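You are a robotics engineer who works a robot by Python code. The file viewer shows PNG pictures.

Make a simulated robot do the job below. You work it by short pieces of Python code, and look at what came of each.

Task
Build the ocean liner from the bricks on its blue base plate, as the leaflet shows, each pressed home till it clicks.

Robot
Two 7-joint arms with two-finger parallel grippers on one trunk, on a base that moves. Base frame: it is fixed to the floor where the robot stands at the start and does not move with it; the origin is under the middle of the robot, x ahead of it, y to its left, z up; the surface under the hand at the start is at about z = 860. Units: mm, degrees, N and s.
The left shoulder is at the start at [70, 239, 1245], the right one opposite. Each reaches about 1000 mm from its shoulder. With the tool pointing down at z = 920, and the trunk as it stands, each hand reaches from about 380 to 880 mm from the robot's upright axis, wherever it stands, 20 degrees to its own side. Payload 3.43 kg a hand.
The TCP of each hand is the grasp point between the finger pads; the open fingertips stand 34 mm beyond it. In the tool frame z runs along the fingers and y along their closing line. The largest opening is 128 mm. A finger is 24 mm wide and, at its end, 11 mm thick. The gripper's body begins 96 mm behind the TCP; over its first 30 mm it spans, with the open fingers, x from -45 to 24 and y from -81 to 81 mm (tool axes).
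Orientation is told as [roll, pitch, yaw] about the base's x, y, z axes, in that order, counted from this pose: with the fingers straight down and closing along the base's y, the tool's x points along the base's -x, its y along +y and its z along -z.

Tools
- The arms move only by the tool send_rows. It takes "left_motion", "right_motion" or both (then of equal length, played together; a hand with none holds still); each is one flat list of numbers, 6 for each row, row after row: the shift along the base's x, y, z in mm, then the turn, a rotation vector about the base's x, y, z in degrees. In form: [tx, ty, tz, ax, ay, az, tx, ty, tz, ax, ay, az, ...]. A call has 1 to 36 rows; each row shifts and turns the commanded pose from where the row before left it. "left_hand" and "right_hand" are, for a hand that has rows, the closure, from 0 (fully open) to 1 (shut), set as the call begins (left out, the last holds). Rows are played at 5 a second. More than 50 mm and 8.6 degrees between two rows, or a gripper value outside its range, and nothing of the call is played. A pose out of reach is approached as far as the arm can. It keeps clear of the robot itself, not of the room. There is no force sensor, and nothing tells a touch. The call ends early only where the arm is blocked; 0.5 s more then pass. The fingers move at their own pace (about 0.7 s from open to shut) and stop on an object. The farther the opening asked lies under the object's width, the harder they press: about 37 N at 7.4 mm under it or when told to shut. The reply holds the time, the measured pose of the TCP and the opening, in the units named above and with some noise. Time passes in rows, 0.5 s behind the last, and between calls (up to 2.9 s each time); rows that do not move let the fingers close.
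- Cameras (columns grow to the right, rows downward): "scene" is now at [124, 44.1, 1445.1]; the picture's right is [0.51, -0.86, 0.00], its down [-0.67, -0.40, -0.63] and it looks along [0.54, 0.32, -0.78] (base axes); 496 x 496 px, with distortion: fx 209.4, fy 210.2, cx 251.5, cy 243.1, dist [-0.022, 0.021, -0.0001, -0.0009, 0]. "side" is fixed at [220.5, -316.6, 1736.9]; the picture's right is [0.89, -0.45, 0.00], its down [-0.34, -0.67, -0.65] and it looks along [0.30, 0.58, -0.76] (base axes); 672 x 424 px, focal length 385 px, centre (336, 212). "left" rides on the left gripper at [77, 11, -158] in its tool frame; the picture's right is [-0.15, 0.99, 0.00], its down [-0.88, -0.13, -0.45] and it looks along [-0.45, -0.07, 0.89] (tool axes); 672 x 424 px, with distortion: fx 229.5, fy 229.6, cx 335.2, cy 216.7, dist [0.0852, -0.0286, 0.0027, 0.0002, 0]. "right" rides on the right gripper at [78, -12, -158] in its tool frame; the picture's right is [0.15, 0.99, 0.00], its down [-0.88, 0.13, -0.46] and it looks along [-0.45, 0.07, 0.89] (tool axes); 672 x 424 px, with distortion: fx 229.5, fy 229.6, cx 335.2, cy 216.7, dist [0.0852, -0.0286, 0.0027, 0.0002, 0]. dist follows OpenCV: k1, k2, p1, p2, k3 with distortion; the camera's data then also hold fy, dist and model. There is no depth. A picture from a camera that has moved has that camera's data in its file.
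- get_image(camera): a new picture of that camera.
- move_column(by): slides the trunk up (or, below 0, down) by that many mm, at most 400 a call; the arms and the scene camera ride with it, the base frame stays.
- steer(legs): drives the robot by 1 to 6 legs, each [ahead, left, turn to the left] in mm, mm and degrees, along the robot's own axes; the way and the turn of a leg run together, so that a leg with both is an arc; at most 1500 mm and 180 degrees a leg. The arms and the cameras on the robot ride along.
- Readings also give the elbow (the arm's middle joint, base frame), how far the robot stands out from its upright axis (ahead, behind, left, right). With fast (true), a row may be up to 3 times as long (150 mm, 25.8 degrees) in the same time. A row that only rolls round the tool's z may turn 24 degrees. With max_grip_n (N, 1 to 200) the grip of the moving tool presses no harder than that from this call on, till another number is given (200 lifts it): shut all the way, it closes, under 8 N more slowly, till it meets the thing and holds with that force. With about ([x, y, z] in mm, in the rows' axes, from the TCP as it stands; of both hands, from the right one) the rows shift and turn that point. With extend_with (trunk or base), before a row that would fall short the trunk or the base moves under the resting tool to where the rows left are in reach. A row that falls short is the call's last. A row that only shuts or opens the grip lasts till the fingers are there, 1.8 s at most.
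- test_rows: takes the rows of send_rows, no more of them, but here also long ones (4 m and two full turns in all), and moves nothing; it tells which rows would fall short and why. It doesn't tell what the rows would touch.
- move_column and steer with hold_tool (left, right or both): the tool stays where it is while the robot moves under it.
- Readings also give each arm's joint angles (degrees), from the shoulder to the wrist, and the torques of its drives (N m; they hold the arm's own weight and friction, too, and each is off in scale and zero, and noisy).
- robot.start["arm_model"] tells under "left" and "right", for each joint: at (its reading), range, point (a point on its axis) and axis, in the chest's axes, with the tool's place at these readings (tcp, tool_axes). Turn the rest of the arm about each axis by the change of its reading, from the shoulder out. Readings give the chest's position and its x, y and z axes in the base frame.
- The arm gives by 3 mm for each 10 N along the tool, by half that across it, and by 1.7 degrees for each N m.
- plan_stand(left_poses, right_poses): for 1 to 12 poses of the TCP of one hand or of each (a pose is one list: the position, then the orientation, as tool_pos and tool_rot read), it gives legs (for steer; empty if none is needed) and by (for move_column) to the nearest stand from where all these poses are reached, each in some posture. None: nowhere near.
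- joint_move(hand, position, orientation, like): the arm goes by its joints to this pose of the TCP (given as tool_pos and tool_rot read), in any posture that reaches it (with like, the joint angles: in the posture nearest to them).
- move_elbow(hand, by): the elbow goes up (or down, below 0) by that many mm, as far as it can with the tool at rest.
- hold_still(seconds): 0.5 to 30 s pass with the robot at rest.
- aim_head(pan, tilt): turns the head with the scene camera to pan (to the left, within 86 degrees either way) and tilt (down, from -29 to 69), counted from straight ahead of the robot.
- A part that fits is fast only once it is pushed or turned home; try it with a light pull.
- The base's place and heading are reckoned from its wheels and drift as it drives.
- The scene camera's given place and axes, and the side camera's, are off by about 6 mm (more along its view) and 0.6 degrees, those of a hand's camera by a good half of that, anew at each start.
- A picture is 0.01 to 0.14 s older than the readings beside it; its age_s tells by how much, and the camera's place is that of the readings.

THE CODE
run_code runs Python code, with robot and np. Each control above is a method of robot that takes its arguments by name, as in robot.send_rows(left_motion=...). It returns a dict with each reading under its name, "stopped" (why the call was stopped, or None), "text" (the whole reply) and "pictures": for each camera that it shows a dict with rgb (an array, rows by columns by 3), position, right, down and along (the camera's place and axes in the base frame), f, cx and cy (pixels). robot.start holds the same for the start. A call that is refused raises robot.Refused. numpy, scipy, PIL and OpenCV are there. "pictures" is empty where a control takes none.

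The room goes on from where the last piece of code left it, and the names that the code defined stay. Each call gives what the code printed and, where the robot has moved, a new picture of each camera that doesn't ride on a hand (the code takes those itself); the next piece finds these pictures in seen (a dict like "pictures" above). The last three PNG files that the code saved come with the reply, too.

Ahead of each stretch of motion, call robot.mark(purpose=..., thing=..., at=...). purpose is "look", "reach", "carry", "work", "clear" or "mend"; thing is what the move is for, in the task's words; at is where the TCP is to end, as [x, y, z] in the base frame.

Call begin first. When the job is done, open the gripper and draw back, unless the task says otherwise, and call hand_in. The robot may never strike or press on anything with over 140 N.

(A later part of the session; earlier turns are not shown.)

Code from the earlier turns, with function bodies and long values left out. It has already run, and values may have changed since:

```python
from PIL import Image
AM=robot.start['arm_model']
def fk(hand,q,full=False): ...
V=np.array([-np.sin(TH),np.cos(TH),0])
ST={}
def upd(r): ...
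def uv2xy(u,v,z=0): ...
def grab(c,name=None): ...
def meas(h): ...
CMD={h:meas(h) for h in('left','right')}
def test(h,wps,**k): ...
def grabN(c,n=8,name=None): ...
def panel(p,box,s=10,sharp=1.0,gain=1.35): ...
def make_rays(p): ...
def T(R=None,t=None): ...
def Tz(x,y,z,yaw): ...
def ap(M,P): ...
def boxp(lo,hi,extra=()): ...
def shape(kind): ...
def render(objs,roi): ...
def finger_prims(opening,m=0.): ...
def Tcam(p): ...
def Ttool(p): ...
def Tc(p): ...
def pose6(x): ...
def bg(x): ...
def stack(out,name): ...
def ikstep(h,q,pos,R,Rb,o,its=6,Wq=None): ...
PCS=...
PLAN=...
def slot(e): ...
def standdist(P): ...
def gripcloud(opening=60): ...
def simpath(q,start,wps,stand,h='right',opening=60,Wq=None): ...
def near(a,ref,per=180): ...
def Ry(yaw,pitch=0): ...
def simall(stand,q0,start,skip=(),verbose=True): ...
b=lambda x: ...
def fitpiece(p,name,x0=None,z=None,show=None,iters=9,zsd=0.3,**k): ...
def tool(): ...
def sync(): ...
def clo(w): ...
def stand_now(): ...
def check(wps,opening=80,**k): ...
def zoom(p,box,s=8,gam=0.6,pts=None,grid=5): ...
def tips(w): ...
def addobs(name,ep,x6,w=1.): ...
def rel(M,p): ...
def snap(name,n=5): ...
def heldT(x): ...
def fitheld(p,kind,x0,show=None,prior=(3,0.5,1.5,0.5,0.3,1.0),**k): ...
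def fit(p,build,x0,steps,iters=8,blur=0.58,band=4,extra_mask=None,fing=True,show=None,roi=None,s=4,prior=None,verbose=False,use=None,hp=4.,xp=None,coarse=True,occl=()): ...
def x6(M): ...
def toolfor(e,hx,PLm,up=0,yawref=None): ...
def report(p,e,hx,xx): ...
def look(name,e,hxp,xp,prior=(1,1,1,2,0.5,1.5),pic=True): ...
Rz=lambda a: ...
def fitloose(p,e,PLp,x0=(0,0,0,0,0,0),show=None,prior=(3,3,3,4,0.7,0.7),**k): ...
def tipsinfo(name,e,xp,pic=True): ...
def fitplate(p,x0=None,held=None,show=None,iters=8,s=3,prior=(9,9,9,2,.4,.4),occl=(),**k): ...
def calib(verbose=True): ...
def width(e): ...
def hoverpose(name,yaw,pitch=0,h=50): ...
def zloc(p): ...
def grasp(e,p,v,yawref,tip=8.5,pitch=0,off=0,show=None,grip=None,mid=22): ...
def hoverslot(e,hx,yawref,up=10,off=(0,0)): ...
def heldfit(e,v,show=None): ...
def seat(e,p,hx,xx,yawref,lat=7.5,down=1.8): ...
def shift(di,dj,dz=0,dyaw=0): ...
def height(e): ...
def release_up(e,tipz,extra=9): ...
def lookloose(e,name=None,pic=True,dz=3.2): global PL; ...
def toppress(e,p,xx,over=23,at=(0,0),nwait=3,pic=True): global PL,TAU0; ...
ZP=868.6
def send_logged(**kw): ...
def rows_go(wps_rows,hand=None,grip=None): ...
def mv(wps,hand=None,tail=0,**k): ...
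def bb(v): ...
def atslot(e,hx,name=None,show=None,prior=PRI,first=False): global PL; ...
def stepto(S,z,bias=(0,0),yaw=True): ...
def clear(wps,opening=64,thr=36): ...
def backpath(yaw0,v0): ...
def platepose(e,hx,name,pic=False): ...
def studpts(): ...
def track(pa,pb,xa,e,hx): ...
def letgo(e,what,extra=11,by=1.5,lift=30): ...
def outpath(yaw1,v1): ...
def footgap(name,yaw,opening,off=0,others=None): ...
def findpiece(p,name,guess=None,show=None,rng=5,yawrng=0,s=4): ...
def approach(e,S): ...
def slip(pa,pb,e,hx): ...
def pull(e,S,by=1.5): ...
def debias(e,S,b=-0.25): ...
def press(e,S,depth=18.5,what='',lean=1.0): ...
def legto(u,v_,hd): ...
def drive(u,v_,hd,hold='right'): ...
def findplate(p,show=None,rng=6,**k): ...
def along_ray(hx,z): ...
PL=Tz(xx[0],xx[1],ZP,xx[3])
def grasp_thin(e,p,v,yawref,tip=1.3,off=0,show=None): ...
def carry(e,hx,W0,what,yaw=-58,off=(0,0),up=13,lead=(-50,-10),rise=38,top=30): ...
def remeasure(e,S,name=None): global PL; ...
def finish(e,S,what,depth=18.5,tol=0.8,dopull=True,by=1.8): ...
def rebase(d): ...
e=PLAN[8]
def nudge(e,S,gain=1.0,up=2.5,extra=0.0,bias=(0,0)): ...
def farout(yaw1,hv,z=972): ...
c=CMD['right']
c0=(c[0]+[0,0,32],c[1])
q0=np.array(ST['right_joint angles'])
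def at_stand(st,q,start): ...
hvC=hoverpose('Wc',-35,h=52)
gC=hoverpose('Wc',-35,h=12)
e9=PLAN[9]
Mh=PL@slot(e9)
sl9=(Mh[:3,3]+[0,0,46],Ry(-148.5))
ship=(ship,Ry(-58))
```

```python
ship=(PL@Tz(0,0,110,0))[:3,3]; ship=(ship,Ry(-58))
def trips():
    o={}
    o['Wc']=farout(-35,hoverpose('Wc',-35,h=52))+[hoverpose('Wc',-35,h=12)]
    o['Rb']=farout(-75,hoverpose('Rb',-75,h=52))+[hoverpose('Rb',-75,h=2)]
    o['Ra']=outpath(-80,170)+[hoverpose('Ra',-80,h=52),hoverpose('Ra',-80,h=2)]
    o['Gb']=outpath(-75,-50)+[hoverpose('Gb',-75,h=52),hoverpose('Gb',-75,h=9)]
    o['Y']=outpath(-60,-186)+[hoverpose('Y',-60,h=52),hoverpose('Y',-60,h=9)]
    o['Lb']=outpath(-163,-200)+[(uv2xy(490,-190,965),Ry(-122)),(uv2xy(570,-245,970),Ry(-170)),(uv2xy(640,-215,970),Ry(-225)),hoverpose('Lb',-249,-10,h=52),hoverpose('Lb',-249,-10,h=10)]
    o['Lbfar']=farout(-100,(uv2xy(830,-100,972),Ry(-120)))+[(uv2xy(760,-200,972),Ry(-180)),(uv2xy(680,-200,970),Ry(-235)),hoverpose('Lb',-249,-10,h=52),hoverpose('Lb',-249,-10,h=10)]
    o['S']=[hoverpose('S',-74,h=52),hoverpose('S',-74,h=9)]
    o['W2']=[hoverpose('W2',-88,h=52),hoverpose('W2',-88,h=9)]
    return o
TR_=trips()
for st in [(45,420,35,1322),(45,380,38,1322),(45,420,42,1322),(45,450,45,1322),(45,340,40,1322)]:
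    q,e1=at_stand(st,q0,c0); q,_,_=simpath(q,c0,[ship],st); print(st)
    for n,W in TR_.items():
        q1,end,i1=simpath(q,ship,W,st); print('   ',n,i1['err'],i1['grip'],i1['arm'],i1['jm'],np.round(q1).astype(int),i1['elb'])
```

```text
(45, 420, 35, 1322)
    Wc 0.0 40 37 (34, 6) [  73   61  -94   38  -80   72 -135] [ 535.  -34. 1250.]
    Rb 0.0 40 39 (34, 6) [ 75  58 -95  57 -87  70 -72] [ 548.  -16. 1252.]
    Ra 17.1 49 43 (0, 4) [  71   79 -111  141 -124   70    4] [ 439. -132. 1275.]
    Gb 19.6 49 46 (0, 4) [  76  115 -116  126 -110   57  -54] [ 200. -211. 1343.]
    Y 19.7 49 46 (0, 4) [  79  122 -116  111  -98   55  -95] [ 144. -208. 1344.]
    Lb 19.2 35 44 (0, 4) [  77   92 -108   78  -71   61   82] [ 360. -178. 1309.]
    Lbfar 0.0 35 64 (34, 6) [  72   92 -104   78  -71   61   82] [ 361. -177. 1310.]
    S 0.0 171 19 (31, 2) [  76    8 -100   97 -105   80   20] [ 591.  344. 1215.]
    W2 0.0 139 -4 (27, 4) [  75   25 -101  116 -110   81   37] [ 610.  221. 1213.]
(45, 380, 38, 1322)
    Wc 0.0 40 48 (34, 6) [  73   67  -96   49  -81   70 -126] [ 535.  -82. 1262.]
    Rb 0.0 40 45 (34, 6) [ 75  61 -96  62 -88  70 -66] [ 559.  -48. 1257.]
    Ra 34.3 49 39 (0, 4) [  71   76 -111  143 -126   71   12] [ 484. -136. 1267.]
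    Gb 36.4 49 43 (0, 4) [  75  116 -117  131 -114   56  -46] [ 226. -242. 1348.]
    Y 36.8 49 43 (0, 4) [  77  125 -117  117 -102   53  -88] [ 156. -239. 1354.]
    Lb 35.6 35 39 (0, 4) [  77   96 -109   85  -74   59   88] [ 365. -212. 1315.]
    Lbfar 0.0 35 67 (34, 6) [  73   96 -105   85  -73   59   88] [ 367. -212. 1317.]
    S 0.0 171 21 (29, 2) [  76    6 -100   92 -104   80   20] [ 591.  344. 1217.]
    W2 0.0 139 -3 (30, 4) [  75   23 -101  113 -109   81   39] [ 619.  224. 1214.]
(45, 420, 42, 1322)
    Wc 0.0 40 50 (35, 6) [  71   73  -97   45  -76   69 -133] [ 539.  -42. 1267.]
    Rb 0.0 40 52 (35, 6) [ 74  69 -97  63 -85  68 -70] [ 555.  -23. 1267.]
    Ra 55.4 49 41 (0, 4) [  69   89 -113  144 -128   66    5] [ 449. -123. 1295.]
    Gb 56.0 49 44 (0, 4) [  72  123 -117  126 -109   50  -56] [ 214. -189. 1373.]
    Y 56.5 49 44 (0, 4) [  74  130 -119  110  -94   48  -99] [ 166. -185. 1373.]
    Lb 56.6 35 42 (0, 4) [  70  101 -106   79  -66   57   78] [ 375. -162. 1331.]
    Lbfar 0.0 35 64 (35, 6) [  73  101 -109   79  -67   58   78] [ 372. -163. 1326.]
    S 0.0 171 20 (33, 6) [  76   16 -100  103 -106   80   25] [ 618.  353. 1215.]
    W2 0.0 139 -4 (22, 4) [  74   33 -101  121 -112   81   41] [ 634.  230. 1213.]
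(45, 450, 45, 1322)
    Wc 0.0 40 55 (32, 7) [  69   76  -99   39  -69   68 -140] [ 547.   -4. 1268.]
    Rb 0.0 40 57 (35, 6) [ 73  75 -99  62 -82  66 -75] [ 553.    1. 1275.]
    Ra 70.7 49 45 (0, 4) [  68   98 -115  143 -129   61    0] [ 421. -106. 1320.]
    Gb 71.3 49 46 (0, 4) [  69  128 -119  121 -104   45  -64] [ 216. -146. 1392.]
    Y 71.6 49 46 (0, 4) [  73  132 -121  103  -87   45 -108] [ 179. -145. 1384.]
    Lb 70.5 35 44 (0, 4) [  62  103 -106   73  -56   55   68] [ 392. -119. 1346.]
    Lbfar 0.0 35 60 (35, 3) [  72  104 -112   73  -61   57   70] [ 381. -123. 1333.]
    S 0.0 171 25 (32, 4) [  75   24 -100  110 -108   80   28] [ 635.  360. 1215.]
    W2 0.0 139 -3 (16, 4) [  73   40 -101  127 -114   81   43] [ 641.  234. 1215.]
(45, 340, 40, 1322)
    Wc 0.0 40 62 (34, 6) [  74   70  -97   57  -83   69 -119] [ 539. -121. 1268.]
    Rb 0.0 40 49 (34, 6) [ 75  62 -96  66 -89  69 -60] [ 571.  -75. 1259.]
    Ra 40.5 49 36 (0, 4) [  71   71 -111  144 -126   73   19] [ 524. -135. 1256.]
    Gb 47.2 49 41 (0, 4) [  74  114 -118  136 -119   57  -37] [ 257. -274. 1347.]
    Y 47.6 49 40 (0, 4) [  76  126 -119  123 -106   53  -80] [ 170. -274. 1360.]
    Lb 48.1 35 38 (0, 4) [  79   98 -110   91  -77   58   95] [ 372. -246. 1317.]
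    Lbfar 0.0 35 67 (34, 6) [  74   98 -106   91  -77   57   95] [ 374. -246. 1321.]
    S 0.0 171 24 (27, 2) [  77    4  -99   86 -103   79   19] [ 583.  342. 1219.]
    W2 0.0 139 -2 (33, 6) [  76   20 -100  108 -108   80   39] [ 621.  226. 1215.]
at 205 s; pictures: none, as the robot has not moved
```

```python
TR_['La']=[hoverpose('La',-157,h=52),hoverpose('La',-157,h=9)]
TR_['La2']=[hoverpose('La',23,h=52),hoverpose('La',23,h=9)]
TR_['Wa']=[hoverpose('Wa',-43,-22,h=52),hoverpose('Wa',-43,-22,h=12)]
TR_['Ga']=[hoverpose('Ga',-65,-15,h=52),hoverpose('Ga',-65,-15,h=11)]
TR_['W2b']=[hoverpose('W2',2,h=52),hoverpose('W2',2,h=9)]
for st in [stand_now(),(45,340,40,1322),(45,320,38,1322),(45,300,42,1322)]:
    q,e1=at_stand(st,q0,c0); q,_,_=simpath(q,c0,[ship],st); print(st)
    for n,W in TR_.items():
        q1,end,i1=simpath(q,ship,W,st); print('   ',n,i1['err'],i1['grip'],i1['arm'],i1['jm'],np.round(q1).astype(int),i1['elb'])
```

```text
(np.float64(42.00576547948641), np.float64(461.5388674280923), 21.0, np.float64(1320.3))
    Wc 360.4 40 28 (0, 4) [  77   43  -94   28  -81   76 -140] [ 497.    7. 1242.]
    Rb 0.0 40 16 (23, 4) [ 76  31 -92  25 -87  75 -90] [ 532.   85. 1226.]
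    Ra 0.0 49 55 (7, 4) [  76   67 -109  133 -117   72   -8] [ 374. -125. 1262.]
    Gb 0.0 49 55 (7, 4) [  81   97 -112  118 -105   63  -59] [ 170. -199. 1310.]
    Y 0.0 49 55 (7, 4) [  84  103 -114  104  -96   61  -97] [ 124. -200. 1313.]
    Lb 0.0 35 55 (7, 4) [  78   72 -104   64  -71   68   77] [ 349. -143. 1279.]
    Lbfar 1991.2 35 50 (0, 4) [ -66  -23 -147    2 -164 -115  172] [-247.  365. 1187.]
    S 0.0 171 36 (21, 2) [  76   -2 -101   91 -104   80   11] [ 542.  332. 1214.]
    W2 0.0 139 12 (27, 2) [  76   15 -102  110 -108   81   27] [ 554.  206. 1213.]
    La 0.0 25 -3 (27, 2) [  74   28  -97  107 -107   81   79] [ 535.  106. 1212.]
    La2 0.0 22 2 (27, 2) [  80   27 -105  107 -104   75  -99] [ 545.  114. 1246.]
    Wa 0.0 18 6 (27, 2) [  84   19 -111   90 -111   84  -39] [ 560.  171. 1264.]
    Ga 0.0 40 -2 (27, 2) [  82   23 -107   98 -105   86  -15] [ 554.  143. 1253.]
    W2b 0.0 123 22 (27, 2) [  79   14 -105  110 -106   77  -62] [ 558.  211. 1232.]
(45, 340, 40, 1322)
    Wc 0.0 40 62 (34, 6) [  74   70  -97   57  -83   69 -119] [ 539. -121. 1268.]
    Rb 0.0 40 49 (34, 6) [ 75  62 -96  66 -89  69 -60] [ 571.  -75. 1259.]
    Ra 40.5 49 36 (0, 4) [  71   71 -111  144 -126   73   19] [ 524. -135. 1256.]
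    Gb 47.2 49 41 (0, 4) [  74  114 -118  136 -119   57  -37] [ 257. -274. 1347.]
    Y 47.6 49 40 (0, 4) [  76  126 -119  123 -106   53  -80] [ 170. -274. 1360.]
    Lb 48.1 35 38 (0, 4) [  79   98 -110   91  -77   58   95] [ 372. -246. 1317.]
    Lbfar 0.0 35 67 (34, 6) [  74   98 -106   91  -77   57   95] [ 374. -246. 1321.]
    S 0.0 171 24 (27, 2) [  77    4  -99   86 -103   79   19] [ 583.  342. 1219.]
    W2 0.0 139 -2 (33, 6) [  76   20 -100  108 -108   80   39] [ 621.  226. 1215.]
    La 0.0 25 -12 (31, 4) [  73   36  -96  111 -108   80   95] [ 625.  109. 1215.]
    La2 0.0 22 -4 (31, 4) [  79   35 -105  111 -106   74  -83] [ 633.  119. 1247.]
    Wa 0.0 18 20 (26, 6) [  83   29 -110   95 -109   87  -26] [ 637.  160. 1264.]
    Ga 0.0 40 5 (26, 6) [  80   32 -106  102 -103   87   -2] [ 635.  138. 1251.]
    W2b 0.0 123 11 (34, 6) [  78   19 -104  108 -106   77  -50] [ 624.  231. 1233.]
(45, 320, 38, 1322)
    Wc 0.0 40 64 (32, 2) [  75   66  -96   57  -85   70 -116] [ 540. -136. 1264.]
    Rb 0.0 40 46 (32, 2) [ 75  58 -96  65 -90  70 -59] [ 573.  -84. 1254.]
    Ra 22.4 49 37 (0, 4) [  72   65 -110  142 -125   75   21] [ 536. -136. 1246.]
    Gb 39.4 49 42 (0, 4) [  75  109 -118  137 -121   59  -31] [ 273. -298. 1335.]
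    Y 38.2 49 41 (0, 4) [  78  123 -119  126 -109   55  -75] [ 171. -301. 1348.]
    Lb 38.0 35 38 (0, 4) [  81   95 -111   93  -80   58  100] [ 374. -268. 1311.]
    Lbfar 0.0 35 67 (32, 2) [  74   95 -104   93  -79   58  100] [ 376. -268. 1315.]
    S 0.0 171 30 (22, 2) [  77   -1 -100   80 -102   79   15] [ 565.  337. 1219.]
    W2 0.0 139 0 (32, 2) [  76   15 -100  104 -106   80   37] [ 610.  222. 1216.]
    La 0.0 25 -12 (32, 6) [  74   30  -97  107 -108   80   94] [ 620.  108. 1214.]
    La2 0.0 22 -4 (32, 2) [  80   30 -104  107 -105   75  -84] [ 627.  117. 1245.]
    Wa 0.0 18 18 (26, 6) [  83   24 -110   90 -108   87  -28] [ 629.  160. 1262.]
    Ga 0.0 40 4 (26, 6) [  81   27 -105   98 -102   87   -3] [ 628.  137. 1250.]
    W2b 0.0 123 11 (32, 2) [  79   15 -104  104 -105   77  -52] [ 613.  226. 1232.]
(45, 300, 42, 1322)
    Wc 0.0 40 71 (34, 6) [  74   72  -97   63  -84   68 -113] [ 546. -154. 1273.]
    Rb 0.0 40 54 (34, 6) [ 75  62 -96  70 -90  69 -56] [ 583.  -99. 1260.]
    Ra 38.9 49 28 (0, 4) [  71   67 -110  144 -126   75   25] [ 560. -130. 1245.]
    Gb 63.1 49 40 (0, 4) [  73  112 -120  140 -124   58  -27] [ 294. -304. 1344.]
    Y 59.1 49 40 (0, 4) [  75  127 -120  128 -111   52  -72] [ 188. -309. 1363.]
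    Lb 59.8 35 37 (0, 4) [  80  100 -111   97  -81   57  102] [ 381. -279. 1317.]
    Lbfar 0.0 35 67 (34, 6) [  74  100 -107   97  -80   56  102] [ 384. -278. 1323.]
    S 0.0 171 28 (24, 2) [  77    1  -99   79 -101   79   17] [ 572.  339. 1220.]
    W2 0.0 139 0 (33, 6) [  76   17 -100  104 -106   80   39] [ 621.  226. 1217.]
    La 0.0 25 -11 (32, 6) [  74   33  -97  108 -108   80   97] [ 634.  111. 1215.]
    La2 0.0 22 -4 (34, 6) [  79   32 -104  108 -105   75  -82] [ 641.  120. 1245.]
    Wa 0.0 18 21 (25, 6) [  83   27 -109   92 -108   88  -26] [ 641.  159. 1262.]
    Ga 0.0 40 6 (26, 6) [  80   30 -105   99 -102   87    0] [ 641.  138. 1250.]
    W2b 0.0 123 11 (34, 6) [  79   17 -103  104 -105   77  -50] [ 623.  230. 1233.]
at 205 s; pictures: none, as the robot has not moved
```

```python
def elbow_up(q,pose,st,by):
    Rb=Rz(st[2]); o=uv2xy(st[0],st[1],st[3]); q=np.array(q,float); q,_,_=ikstep('right',q,pose[0],pose[1],Rb,o,6); z0=fk('right',q,True)[2][3][2]
    for it in range(200):
        p_,Rc,pts,axs=fk('right',q,True)
        if pts[3][2]-z0>=by: break
        J=np.r_[np.cross(axs,p_-pts).T/200,axs.T]; n=np.linalg.svd(J)[2][-1]
        if fk('right',q+n*0.5,True)[2][3][2]<pts[3][2]: n=-n
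        q,_,_=ikstep('right',q+n*1.0,pose[0],pose[1],Rb,o,3)
    return q,pts[3][2]-z0
for by in (60,110):
  for st in [stand_now(),(45,380,35,1322)]:
    q,e1=at_stand(st,q0,c0); q,dz=elbow_up(q,c0,st,by); q,_,_=simpath(q,c0,[ship],st); print(by,round(dz),np.round(st),np.round(q))
    for n,W in TR_.items():
        if n in('Lbfar','W2b','La2'): continue
        q1,end,i1=simpath(q,ship,W,st); print('   ',n,i1['err'],i1['grip'],i1['arm'],i1['jm'],np.round(q1).astype(int),i1['elb'])
```

```text
60 61 [  42.  462.   21. 1320.] [  93.    1. -117.   63.  -74.   68.  -43.]
    Wc 376.0 40 -56 (0, 4) [  63    9 -103    2  -51   90 -172] [ 520.  244. 1124.]
    Rb 0.0 40 35 (23, 4) [  80   30 -115   25  -66   70  -92] [ 537.   89. 1243.]
    Ra 16.0 49 86 (0, 3) [ 104   56 -147  133 -118   53    3] [ 433.  -80. 1357.]
    Gb 17.6 49 96 (0, 3) [ 125  104 -147  118 -108   75  -63] [ 139. -194. 1247.]
    Y 19.3 49 95 (0, 3) [ 126  113 -137  104 -106   80 -101] [  87. -183. 1214.]
    Lb 17.0 35 60 (0, 3) [ 101   66 -144   64  -51   57   70] [ 379. -126. 1330.]
    S 0.0 171 120 (13, 2) [  95  -10 -124   91  -85   55   13] [ 538.  385. 1340.]
    W2 0.0 139 103 (17, 3) [  98    4 -130  110  -95   51   33] [ 563.  281. 1364.]
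    La 0.0 25 34 (10, 3) [ 102   15 -137  107  -90   45   86] [ 562.  197. 1386.]
    Wa 0.0 18 45 (12, 3) [  98   10 -135   90  -96   64  -34] [ 566.  230. 1356.]
    Ga 0.0 40 34 (14, 3) [  99   14 -133   98  -90   63  -12] [ 565.  206. 1362.]
60 61 [  45  380   35 1322] [  93.   11. -116.   68.  -77.   68.  -33.]
    Wc 0.0 40 65 (27, 3) [  84   61 -117   46  -69   65 -128] [ 543.  -70. 1282.]
    Rb 0.0 40 76 (26, 3) [  87   54 -120   60  -74   62  -68] [ 569.  -30. 1293.]
    Ra 19.2 49 77 (0, 4) [ 101   63 -147  141 -128   59   22] [ 527.  -94. 1333.]
    Gb 24.7 49 87 (0, 4) [ 114  125 -134  131 -116   82  -57] [ 147. -233. 1207.]
    Y 25.6 49 86 (0, 4) [ 112  133 -123  117 -111   83  -95] [  86. -219. 1201.]
    Lb 71.8 35 79 (0, 4) [ 130   96 -147   85  -82   67   91] [ 345. -222. 1281.]
    S 0.0 171 125 (20, 2) [  92   -3 -121   89  -87   59   20] [ 574.  380. 1320.]
    W2 0.0 139 87 (21, 3) [  95   11 -126  110  -98   56   43] [ 612.  279. 1340.]
    La 0.0 25 25 (16, 3) [  98   25 -131  112  -98   53   98] [ 623.  174. 1356.]
    Wa 0.0 18 46 (14, 3) [  97   20 -133   95  -98   69  -25] [ 622.  212. 1348.]
    Ga 0.0 40 32 (17, 3) [  97   23 -130  103  -92   67   -2] [ 623.  191. 1349.]
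110 111 [  42.  462.   21. 1320.] [ 102.   -6. -138.   63.  -51.   56.  -50.]
    Wc 353.7 40 16 (0, 4) [  86   44 -132   35  -45   63 -143] [ 495.   -6. 1278.]
    Rb 0.0 40 51 (4, 3) [  84   28 -137   25  -45   66  -95] [ 543.   99. 1257.]
    Ra 122.8 49 86 (0, 3) [ 104   56 -147  133 -118   53    3] [ 433.  -80. 1357.]
    Gb 110.0 49 101 (0, 3) [ 125  104 -147  118 -108   75  -63] [ 139. -194. 1247.]
    Y 103.5 49 102 (0, 3) [ 126  113 -137  104 -106   80 -101] [  87. -183. 1214.]
    Lb 131.2 35 60 (0, 3) [ 101   66 -144   64  -51   57   70] [ 379. -126. 1330.]
    S 22.2 171 168 (0, 2) [ 110  -23 -145   92  -54   30    0] [ 484.  460. 1431.]
    W2 105.8 139 165 (0, 3) [ 116  -18 -147  110  -70   16   26] [ 488.  426. 1475.]
    La 59.2 25 52 (0, 3) [ 109    6 -147  107  -82   32   84] [ 552.  254. 1433.]
    Wa 41.1 18 62 (0, 3) [ 104    3 -147   90  -87   52  -34] [ 558.  280. 1397.]
    Ga 44.3 40 57 (0, 3) [ 106    4 -147   98  -79   48  -14] [ 555.  268. 1416.]
110 111 [  45  380   35 1322] [ 101.    5. -134.   68.  -59.   57.  -38.]
    Wc 0.0 40 84 (5, 3) [  91   58 -135   46  -56   60 -131] [ 553.  -58. 1302.]
    Rb 0.0 40 106 (2, 3) [  96   50 -141   60  -58   54  -72] [ 583.   -6. 1326.]
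    Ra 45.7 49 77 (0, 3) [ 101   63 -147  141 -128   59   22] [ 527.  -94. 1333.]
    Gb 42.5 49 90 (0, 3) [ 115  125 -134  131 -116   82  -57] [ 147. -233. 1207.]
    Y 45.8 49 90 (0, 3) [ 112  133 -123  117 -111   83  -95] [  86. -219. 1201.]
    Lb 72.0 35 79 (0, 3) [ 130   96 -147   85  -82   67   91] [ 345. -222. 1281.]
    S 0.0 171 165 (5, 3) [ 105  -15 -142   89  -64   37   12] [ 521.  444. 1407.]
    W2 47.1 139 157 (0, 3) [ 111   -6 -147  110  -84   27   43] [ 549.  385. 1448.]
    La 39.5 25 43 (0, 3) [ 108   14 -147  112  -91   35  100] [ 607.  243. 1424.]
    Wa 26.3 18 62 (0, 3) [ 104   12 -147   95  -89   56  -24] [ 608.  266. 1398.]
    Ga 25.1 40 54 (0, 3) [ 106   13 -147  103  -82   50   -3] [ 607.  256. 1413.]
at 205 s; pictures: none, as the robot has not moved
```

```python
for by in (30,):
  for st in [stand_now(),(20,420,35,1322),(10,400,33,1322),(0,380,34,1322),(20,400,30,1322),(10,420,36,1322),(0,400,38,1322),(30,440,32,1322),(20,420,35,1350)]:
    q,e1=at_stand(st,q0,c0); q,dz=elbow_up(q,c0,st,by); q,_,_=simpath(q,c0,[ship],st); line=[]
    for n,W in list(TR_.items())+[('bow',[((PL@slot(PLAN[19]))[:3,3]+[0,0,60],Ry(-58))])]:
        if n in('Lbfar','W2b','La2'): continue
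        q1,end,i1=simpath(q,ship,W,st); line.append(f"{n} e{i1['err']:.0f} a{i1['arm']} j{i1['jm'][1]}:{i1['jm'][0]}")
    print(by,np.round(st),' | '.join(line))
```

```text
30 [  42.  462.   21. 1320.] Wc e370 a14 j4:0 | Rb e0 a26 j4:23 | Ra e0 a83 j4:7 | Gb e0 a83 j4:7 | Y e0 a83 j4:7 | Lb e0 a60 j4:7 | S e0 a89 j2:18 | W2 e0 a55 j2:26 | La e0 a12 j2:26 | Wa e0 a25 j3:24 | Ga e0 a18 j2:26 | bow e0 a92 j2:14
30 [  20  420   35 1322] Wc e0 a28 j4:10 | Rb e0 a47 j3:39 | Ra e0 a77 j4:2 | Gb e0 a77 j4:2 | Y e0 a77 j4:2 | Lb e0 a63 j4:2 | S e0 a79 j2:30 | W2 e0 a44 j4:30 | La e0 a7 j4:31 | Wa e0 a27 j3:25 | Ga e0 a17 j3:28 | bow e0 a90 j2:28
30 [  10  400   33 1322] Wc e16 a27 j4:10 | Rb e0 a42 j2:33 | Ra e0 a81 j4:5 | Gb e0 a81 j4:5 | Y e0 a81 j4:5 | Lb e0 a65 j4:5 | S e0 a92 j2:24 | W2 e0 a57 j3:31 | La e0 a11 j3:30 | Wa e0 a27 j3:24 | Ga e0 a18 j3:27 | bow e0 a93 j2:20
30 [   0  380   34 1322] Wc e8 a28 j4:9 | Rb e0 a42 j2:31 | Ra e0 a84 j4:6 | Gb e0 a84 j4:6 | Y e0 a84 j4:6 | Lb e0 a66 j4:6 | S e0 a94 j2:23 | W2 e0 a66 j3:30 | La e0 a15 j3:27 | Wa e0 a28 j3:23 | Ga e0 a20 j3:25 | bow e0 a93 j2:16
30 [  20  400   30 1322] Wc e6 a27 j4:10 | Rb e0 a41 j2:29 | Ra e0 a81 j4:5 | Gb e0 a82 j4:5 | Y e0 a81 j4:5 | Lb e0 a66 j4:5 | S e0 a92 j2:21 | W2 e0 a58 j2:29 | La e0 a12 j2:29 | Wa e0 a27 j3:24 | Ga e0 a19 j3:27 | bow e0 a92 j2:15
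30 [  10  420   36 1322] Wc e27 a29 j4:12 | Rb e0 a44 j3:39 | Ra e0 a78 j4:3 | Gb e0 a78 j4:3 | Y e0 a78 j4:3 | Lb e0 a62 j4:3 | S e0 a81 j2:31 | W2 e0 a46 j4:31 | La e0 a7 j4:32 | Wa e0 a26 j3:25 | Ga e0 a17 j3:28 | bow e0 a92 j2:29
30 [   0  400   38 1322] Wc e5 a28 j4:11 | Rb e0 a46 j3:39 | Ra e0 a79 j4:4 | Gb e0 a79 j4:4 | Y e0 a79 j4:4 | Lb e0 a64 j4:4 | S e0 a86 j2:31 | W2 e0 a51 j3:33 | La e0 a9 j3:32 | Wa e0 a27 j3:25 | Ga e0 a18 j3:28 | bow e0 a93 j2:28
30 [  30  440   32 1322] Wc e7 a31 j4:9 | Rb e0 a43 j2:39 | Ra e0 a76 j4:2 | Gb e0 a76 j4:2 | Y e0 a76 j4:2 | Lb e0 a62 j4:2 | S e0 a74 j2:29 | W2 e0 a40 j4:29 | La e0 a6 j4:30 | Wa e0 a26 j3:26 | Ga e0 a16 j3:29 | bow e0 a89 j2:27
30 [  20  420   35 1350] Wc e23 a39 j4:10 | Rb e0 a55 j3:39 | Ra e0 a78 j4:4 | Gb e0 a79 j4:4 | Y e0 a79 j4:4 | Lb e0 a63 j4:4 | S e0 a88 j2:29 | W2 e0 a49 j4:32 | La e0 a8 j4:33 | Wa e0 a31 j3:24 | Ga e0 a20 j3:27 | bow e0 a102 j2:27
at 205 s; pictures: none, as the robot has not moved
```

```python
TR_['slot9']=[(sl9[0]+[0,0,45],sl9[1]),sl9]
for by in (55,):
  for st in [(40,380,35,1322),(30,360,34,1322),(20,350,35,1322),(20,330,36,1322),(30,350,32,1322),(40,350,30,1322),(40,350,34,1350)]:
    q,e1=at_stand(st,q0,c0); q,dz=elbow_up(q,c0,st,by); q,_,_=simpath(q,c0,[ship],st); line=[]
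    for n,W in list(TR_.items())+[('bow',[((PL@slot(PLAN[19]))[:3,3]+[0,0,60],Ry(-58))])]:
        if n in('Lb','W2b','La2','Gb','Y'): continue
        q1,end,i1=simpath(q,ship,W,st); line.append(f"{n} e{i1['err']:.0f} a{i1['arm']} j{i1['jm'][1]}:{i1['jm'][0]}")
    print(by,np.round(st),' | '.join(line))
Image.fromarray(zoom(seen['side'],(0,60,400,424),3,grid=0)).save('p1.png')
```

```text
55 [  40  380   35 1322] Wc e0 a61 j3:29 | Rb e0 a72 j3:27 | Ra e10 a78 j4:0 | Lbfar e0 a67 j3:16 | S e0 a120 j2:21 | W2 e0 a83 j3:23 | La e0 a22 j3:18 | Wa e0 a44 j3:16 | Ga e0 a29 j3:18 | slot9 e0 a110 j3:24 | bow e0 a105 j2:22
55 [  30  360   34 1322] Wc e0 a61 j3:26 | Rb e0 a72 j3:25 | Ra e7 a77 j3:0 | Lbfar e0 a67 j3:11 | S e0 a117 j2:16 | W2 e0 a97 j3:19 | La e0 a32 j3:11 | Wa e0 a45 j3:13 | Ga e0 a33 j3:15 | slot9 e0 a109 j3:20 | bow e0 a109 j2:15
55 [  20  350   35 1322] Wc e0 a60 j3:24 | Rb e0 a73 j3:22 | Ra e23 a77 j3:0 | Lbfar e0 a67 j3:6 | S e0 a117 j2:16 | W2 e0 a106 j3:16 | La e0 a35 j3:7 | Wa e0 a46 j3:11 | Ga e0 a35 j3:13 | slot9 e0 a110 j3:17 | bow e0 a111 j2:13
55 [  20  330   36 1322] Wc e0 a69 j3:22 | Rb e0 a79 j3:20 | Ra e26 a74 j3:0 | Lbfar e0 a67 j3:3 | S e0 a116 j2:14 | W2 e0 a112 j3:14 | La e0 a37 j3:3 | Wa e0 a47 j3:10 | Ga e0 a36 j3:11 | slot9 e0 a110 j3:16 | bow e0 a109 j2:9
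55 [  30  350   32 1322] Wc e0 a61 j2:23 | Rb e0 a74 j3:22 | Ra e26 a76 j3:0 | Lbfar e0 a67 j3:3 | S e0 a116 j2:11 | W2 e0 a110 j3:15 | La e0 a37 j3:5 | Wa e0 a46 j3:11 | Ga e0 a36 j3:12 | slot9 e0 a110 j3:17 | bow e0 a110 j2:7
55 [  40  350   30 1322] Wc e0 a64 j2:21 | Rb e0 a76 j2:21 | Ra e28 a75 j3:0 | Lbfar e0 a67 j3:2 | S e0 a116 j2:9 | W2 e0 a111 j3:15 | La e0 a37 j3:5 | Wa e0 a47 j3:11 | Ga e0 a36 j3:12 | slot9 e0 a110 j3:17 | bow e0 a109 j2:4
55 [  40  350   34 1350] Wc e0 a76 j3:24 | Rb e0 a87 j3:23 | Ra e18 a72 j3:0 | Lbfar e0 a67 j3:8 | S e0 a126 j2:14 | W2 e0 a102 j3:17 | La e0 a33 j3:10 | Wa e0 a48 j3:11 | Ga e0 a36 j3:13 | slot9 e0 a115 j3:19 | bow e0 a118 j2:12
at 205 s; pictures: p1.png
```

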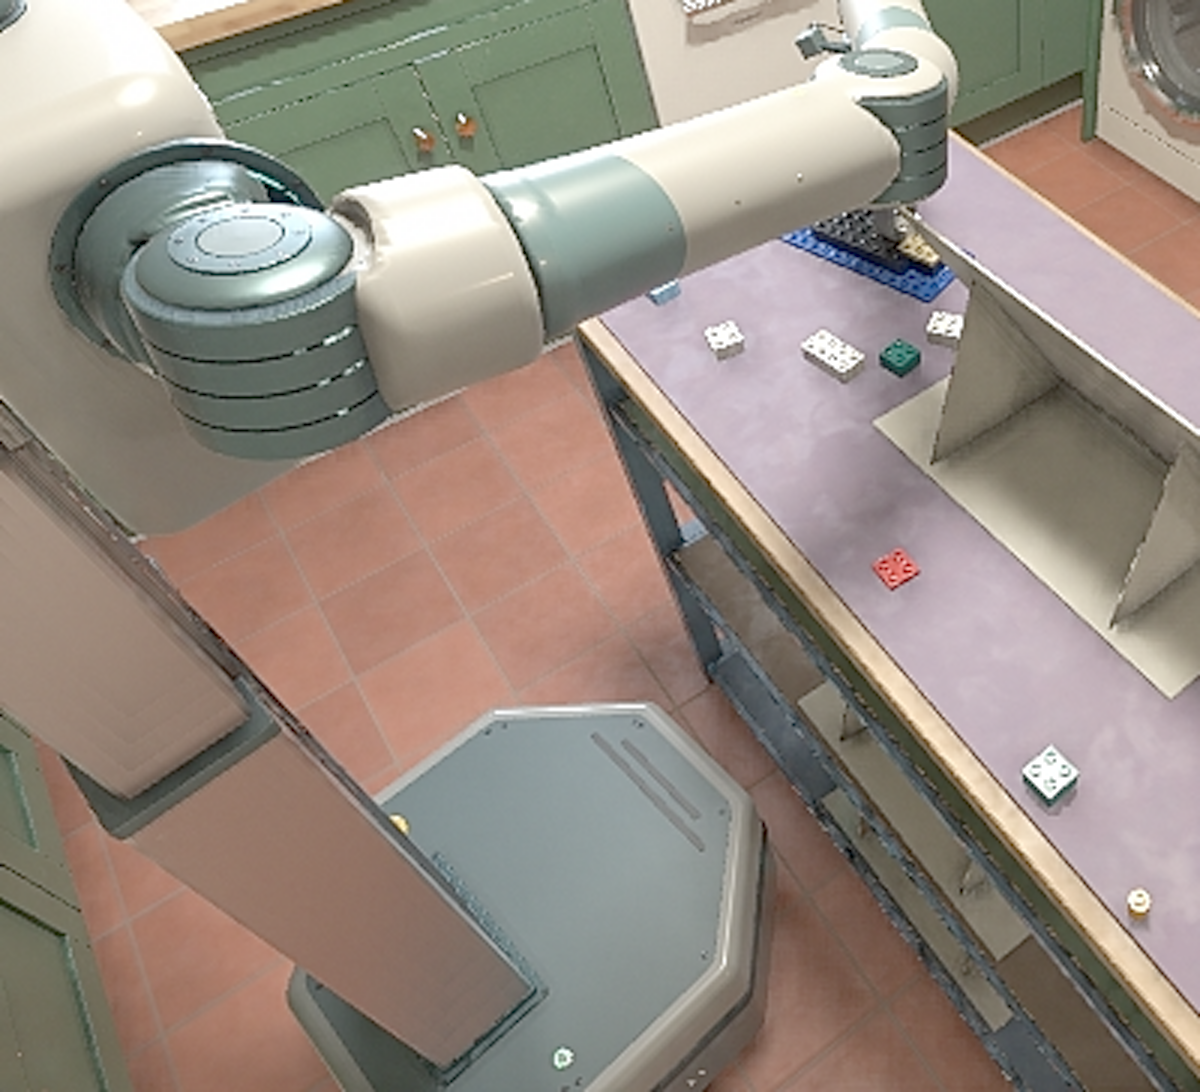

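```python
letgo(e,'white 2x3 brick',extra=11,by=1.8,lift=38)
PLAN[9]=('Wc',)+PLAN[9][1:]; PLAN[12]=('Wa',)+PLAN[12][1:]; e=PLAN[9]
robot.mark(purpose='reach',thing='white 2x3 brick behind the leaflet',at=[850,119,916])
r=drive(26,353,34)
print(stand_now())
r=upd(robot.move_elbow(hand='right',by=55)); print(r['stopped'],r['time_s'],r['right_elbow'],r['right_joint angles'],r['right_tool_pos'],r['right_tool_rot'],r['chest position'])
```

```text
t 206.1 tool [598.3 709.8 939.5] [ -0.46  -0.04 -58.84] err [ 0.1 -0.2 -1.1] open 30.5 tau [33.68, -2.85, 12.78, 0.72] q [ 80   5 -96  57 -94  79 -47]
t 207.6 tool [600.5 707.9 977.3] [ -0.55  -0.09 -58.98] err [ 2.3 -2.1 -1.2] open 42.3 tau [31.23, -3.53, 13.75, -0.48] q [ 83   6 -95  60 -93  82 -46]
None 210.4 [-56.3, 349.7, 34.0] tool [601.065 704.858 975.772] [600.0, 704.8, 976.8] [ -0.507   0.021 -59.341] q [82.8, 12.1, -94.5, 58.9, -92.6, 81.4, -39.5] elbow [515.6, 377.4, 1271.7] chest [-54.4, 356.9, 1323.2]
(np.float64(33.85938770331714), np.float64(360.7303282012295), 34.0, np.float64(1320.2))
None 211.7 [513.5, 393.7, 1324.7] [91.4, 9.9, -114.6, 59.0, -75.4, 70.1, -40.7] [599.5, 704.5, 976.7] [-0.4, 0.0, -59.2] [-54.9, 354.8, 1325.8]
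at 212 s; pictures: scene, side
```

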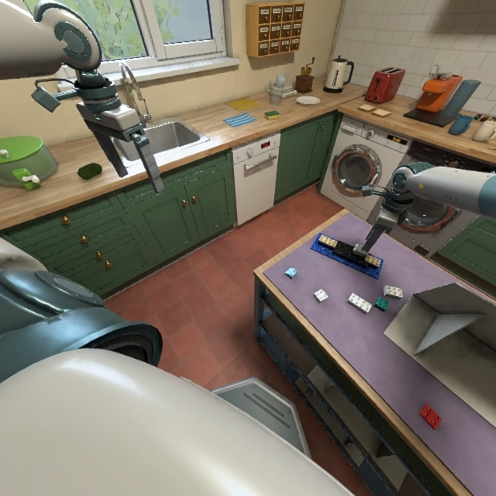

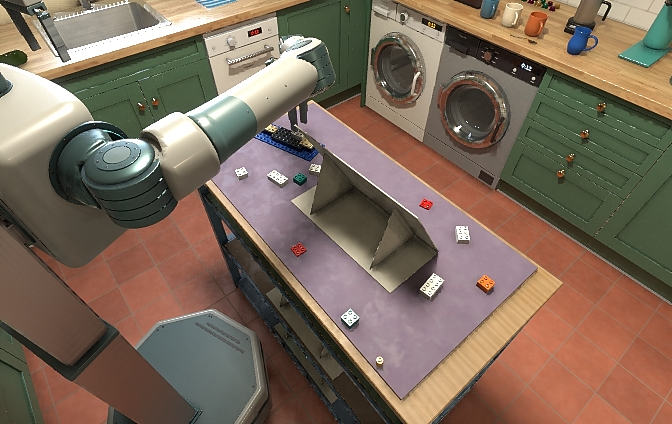

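```python
p_,R_=tool(); CMD['right']=((p_+meas('right')[0])/2+[0,0,0.8],R_)
PL0=PL.copy(); p=snap('standC'); out=[]
xx=findplate(p,show=out); stack(out,'p1.png'); PL=Tz(xx[0],xx[1],ZP,xx[3]); print('drift',np.round(x6(PL)-x6(PL0),2))
out=[]
for n in ('W2','La'):
    try: findpiece(p,n,show=out,rng=7.5,yawrng=5)
    except Exception as ex: print(n,ex)
stack(out,'p2.png')
hv=hoverpose('Wc',-35,h=54); W=farout(-35,hv,z=975); clear(W,62); check(W,62); check(W+[hoverpose('Wc',-35,h=12)],62)
```

```text
coarse 1.5 -1.5
plate [563.682 734.673 869.457 121.133   0.057   0.062] 27.9
drift [ 0.35 -0.29  0.   -0.03  0.    0.  ]
W2 [364.147 637.01  870.256   2.859] [0.148 0.105 0.195 0.083] 14.4 moved [6.6 2.5 1. ]
La [459.619 561.746 870.342 -67.311] [0.06  0.137 0.162 0.048] 14.8 moved [ 5.4  3.  -0.1]
tight: []
sim [  88.   59. -116.   47.  -72.   70. -125.] {'err': np.float64(0.0), 'grip': 41, 'arm': 89, 'jm': (28, 3), 'n': 16, 'elb': array([ 533.,  -87., 1300.])}
16 rows: every row is in reach
sim [  83.   56. -115.   43.  -69.   66. -128.] {'err': np.float64(0.0), 'grip': 41, 'arm': 61, 'jm': (28, 3), 'n': 17, 'elb': array([ 540.,  -73., 1276.])}
17 rows: every row is in reach
at 212 s; pictures: scene, side, p1.png, p2.png
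```

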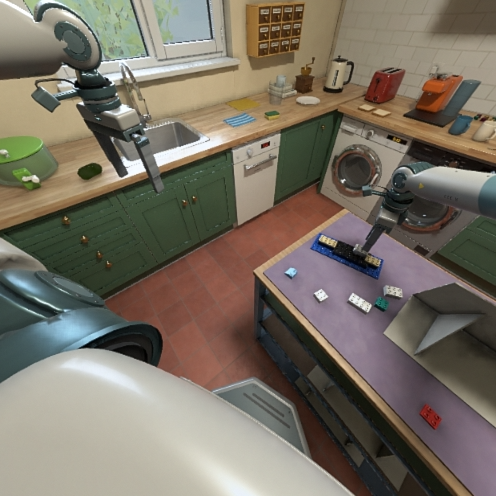

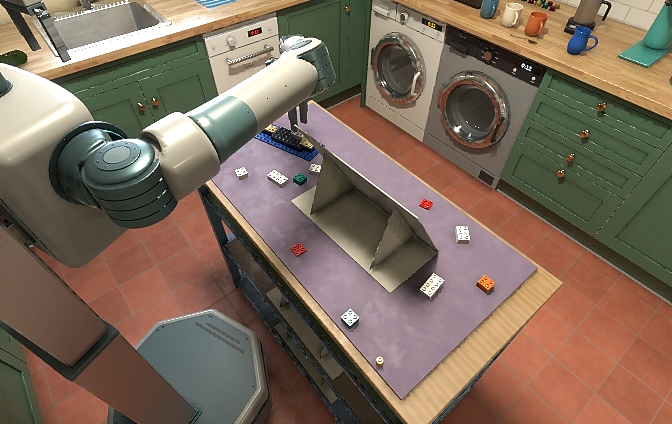

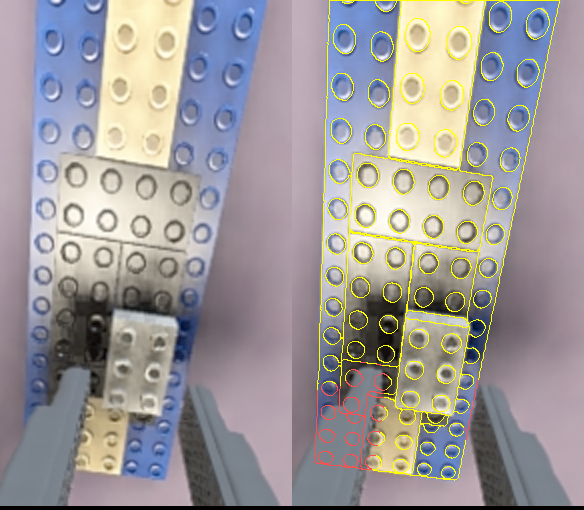

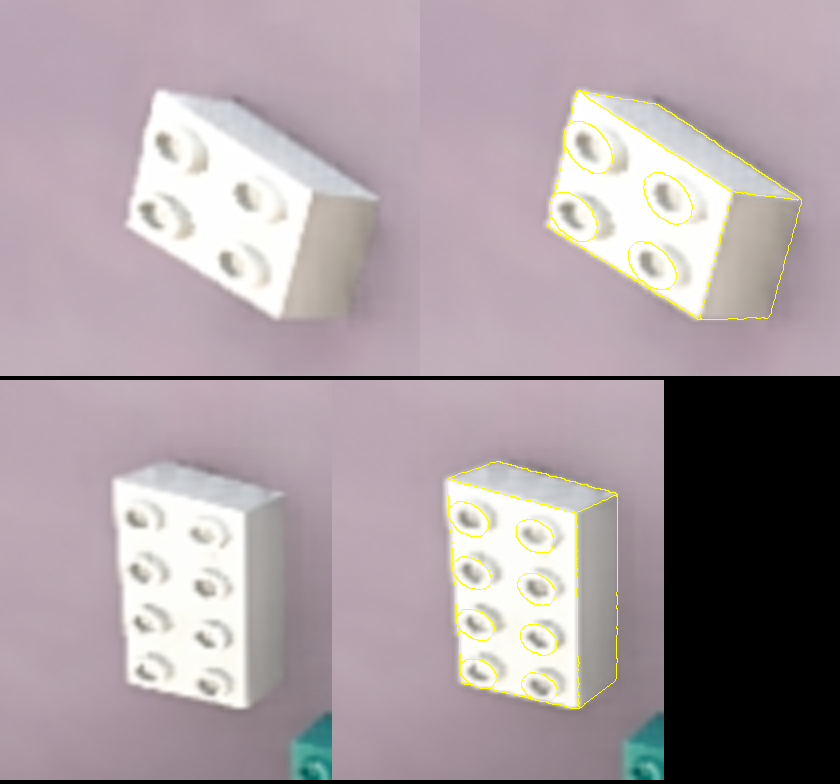

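```python
robot.mark(purpose='reach',thing='white 2x3 brick behind the leaflet',at=[850,119,916])
mv(W,hand=clo(60),tail=1)
p=snap('Wc_hover'); out=[]
v=findpiece(p,'Wc',show=out,rng=12.5,yawrng=15); stack(out,'p1.png'); Image.fromarray(p['rgb']).save('p2.png')
```

```text
t 216.3 tool [852.2 120.9 956.5] [ -0.19   0.28 -35.33] err [ 2.2  1.9 -0.8] open 60.3 tau [23.8, 0.08, 9.18, -2.69] q [  85   58 -111   45  -73   71 -126]
   elbow [ 534.  -80. 1295.]
Wc [840.889 117.675 869.916  58.232] [0.057 0.04  0.184 0.079] 13.9 moved [-9.1 -1.3  3.2]
at 216 s; pictures: scene, side, p1.png, p2.png
```

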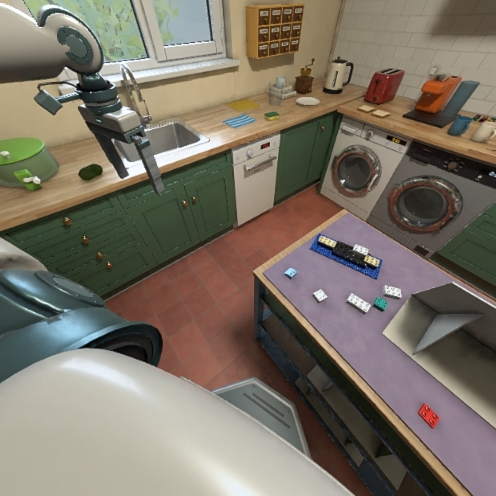

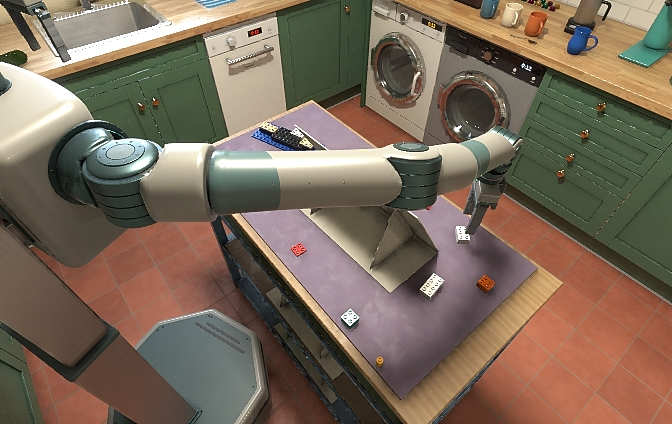

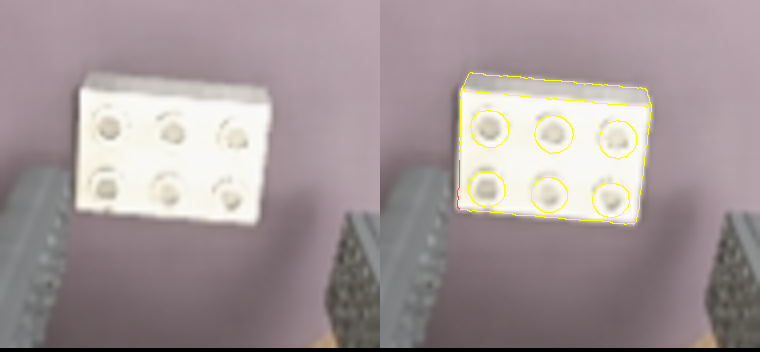

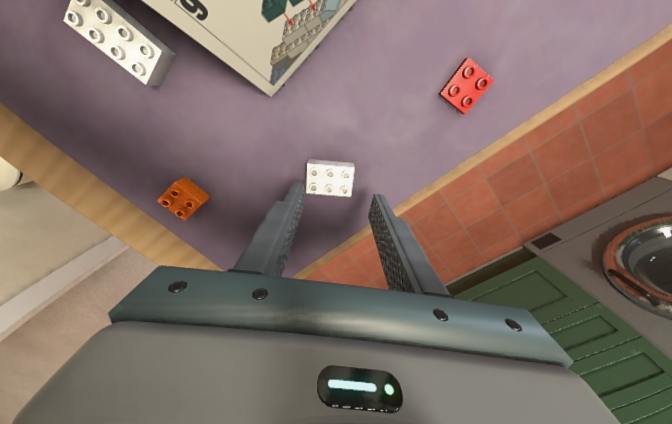

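```python
def grasp2(e,p,v,yawref,tip=9,pitch=0,off=0,show=None,pre=6,grip=None):
    name=e[0]; kind=PCS[name][0]; along=(e[5]=='i')==(e[4]==0)
    yaw=yawref if kind[0]=='round' else near(v[3]-(90 if along else 0),yawref,90 if kind[1]==kind[2] else 180)
    R=Ry(yaw,pitch); xh=Rz(yaw)[:,0]; a=-R[:,2]/-R[2,2]
    w=rel(T(R,np.array([v[0],v[1],zloc(p)+tip])+off*xh-34*R[:,2]+pre*a),p); d=CMD['right'][0][2]-w[0][2]
    rows_go([(w[0]+a*d*0.72,w[1]),(w[0]+a*d*0.3,w[1]),(w[0]+a*d*0.05,w[1]),w])
    q=snap(name+'_pre'); v2=fitpiece(q,name,z=zloc(q),zsd=0.4,coarse=False)
    z=(v2[2]+zloc(q))/2; Mt=Ttool(q); d=np.array([v2[0],v2[1],z+tip])+off*xh-34*R[:,2]-Mt[:3,3]; print('last step',np.round(d,2))
    if not pitch: d[:2]=np.where(np.abs(d[:2])>0.8,d[:2],0)
    c=CMD['right']
    rows_go([(c[0]+d*0.6,c[1]),(c[0]+d,c[1])])
    rows_go([CMD['right']],hand=1.0,grip=grip)
    return heldfit(e,v2,show)
out=[]; findpiece(p,'Rb',show=out,rng=12.5,yawrng=25)
hx=grasp2(e,p,v,-32,tip=12.5,show=out); stack(out,'p1.png'); print(hx)
```

```text
Rb [824.823 266.465 867.814  30.412] [0.106 0.2   0.44  0.323] 37.3 moved [ 4.8  7.5 15.4]
t 217.4 tool [838.7 115.4 922.1] [  0.22  -0.09 -31.65] err [ 0.1 -0.4  0.1] open 60.3 tau [23.14, 1.69, 9.68, -2.32] q [  82   59 -111   49  -74   66 -128]
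Wc [841.481 115.737 869.847  58.286] [0.078 0.044 0.183 0.098] 20.9
last step [ 2.75  0.35 -6.01]
t 218.2 tool [843.4 117.7 915.7] [  0.29  -0.09 -31.6 ] err [ 2.   1.9 -0.3] open 60.3 tau [22.51, 2.49, 9.59, -2.69] q [  81   58 -110   47  -73   66 -129]
t 219.6 tool [842.4 116.5 915.2] [  0.12  -0.08 -31.65] err [ 1.   0.8 -0.7] open 46.5 tau [24.23, 2.17, 8.68, -1.69] q [  81   58 -110   47  -73   66 -129]
held [  0.188  -0.063 -45.281  90.089   0.079   0.12 ] [0.114 0.053 0.255 0.118 0.02  0.02 ] 24.4
expected [ -0.398  -0.1   -45.924  89.935   0.084   0.119]
[  0.188  -0.063 -45.281  90.089   0.079   0.12 ]
at 220 s; pictures: scene, side, p1.png
```

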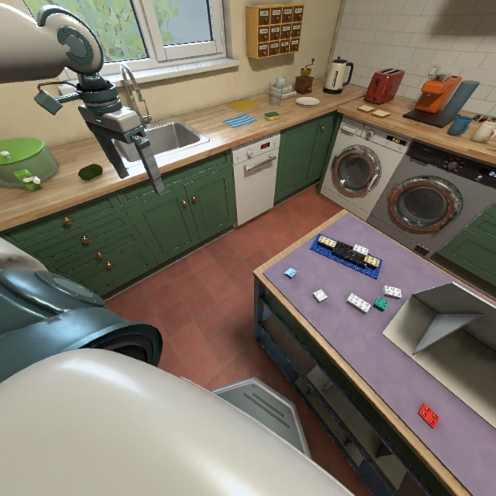

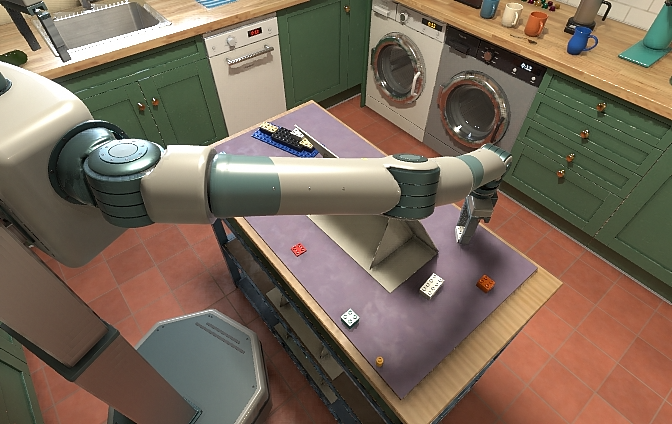

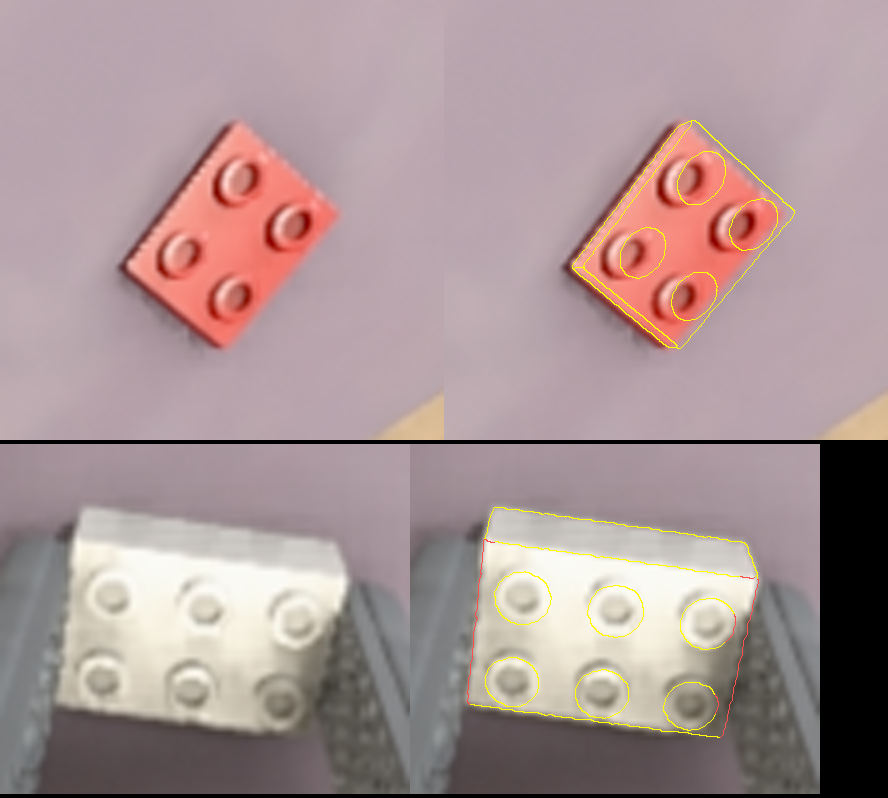

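```python
hx=along_ray(hx,-45.55)
W0=[(uv2xy(830,10,980),Ry(-42)),(uv2xy(815,130,985),Ry(-62)),(uv2xy(805,320,992),Ry(-98))]
S=carry(e,hx,W0,'white 2x3 brick',yaw=-148,off=(3,5),up=13.5,lead=(25,-60),rise=38,top=26)
```

```text
tight: []
sim [  90.   11. -116.   68.  -79.   67.   57.] {'err': np.float64(0.0), 'grip': 52, 'arm': 61, 'jm': (31, 3), 'n': 20, 'elb': array([ 598.,  249., 1316.])}
20 rows: every row is in reach
t 225.1 tool [565.2 694.4 954.1] [   0.06    0.19 -149.21] err [-0.4  1.5  0.1] open 46.5 tau [33.36, -1.54, 11.63, -2.23] q [  91   12 -116   68  -79   66   57]
   elbow [ 598.  247. 1320.]
held [  0.292  -0.275 -45.548  90.024   0.078   0.12 ] [0.085 0.078 0.146 0.218 0.02  0.02 ] 43.2
plate [563.614 734.984 869.294 121.068   0.153  -0.024] 24.7
piece against its seat: dx,dy,dz,yaw,roll,pitch [ 4.54  3.85 13.57 -0.22  0.42  0.03]
   along i, j, up: [ 4.54  3.85 13.57] yaw -0.22 tool height 59.12
at 225 s; pictures: scene, side, p1.png
```

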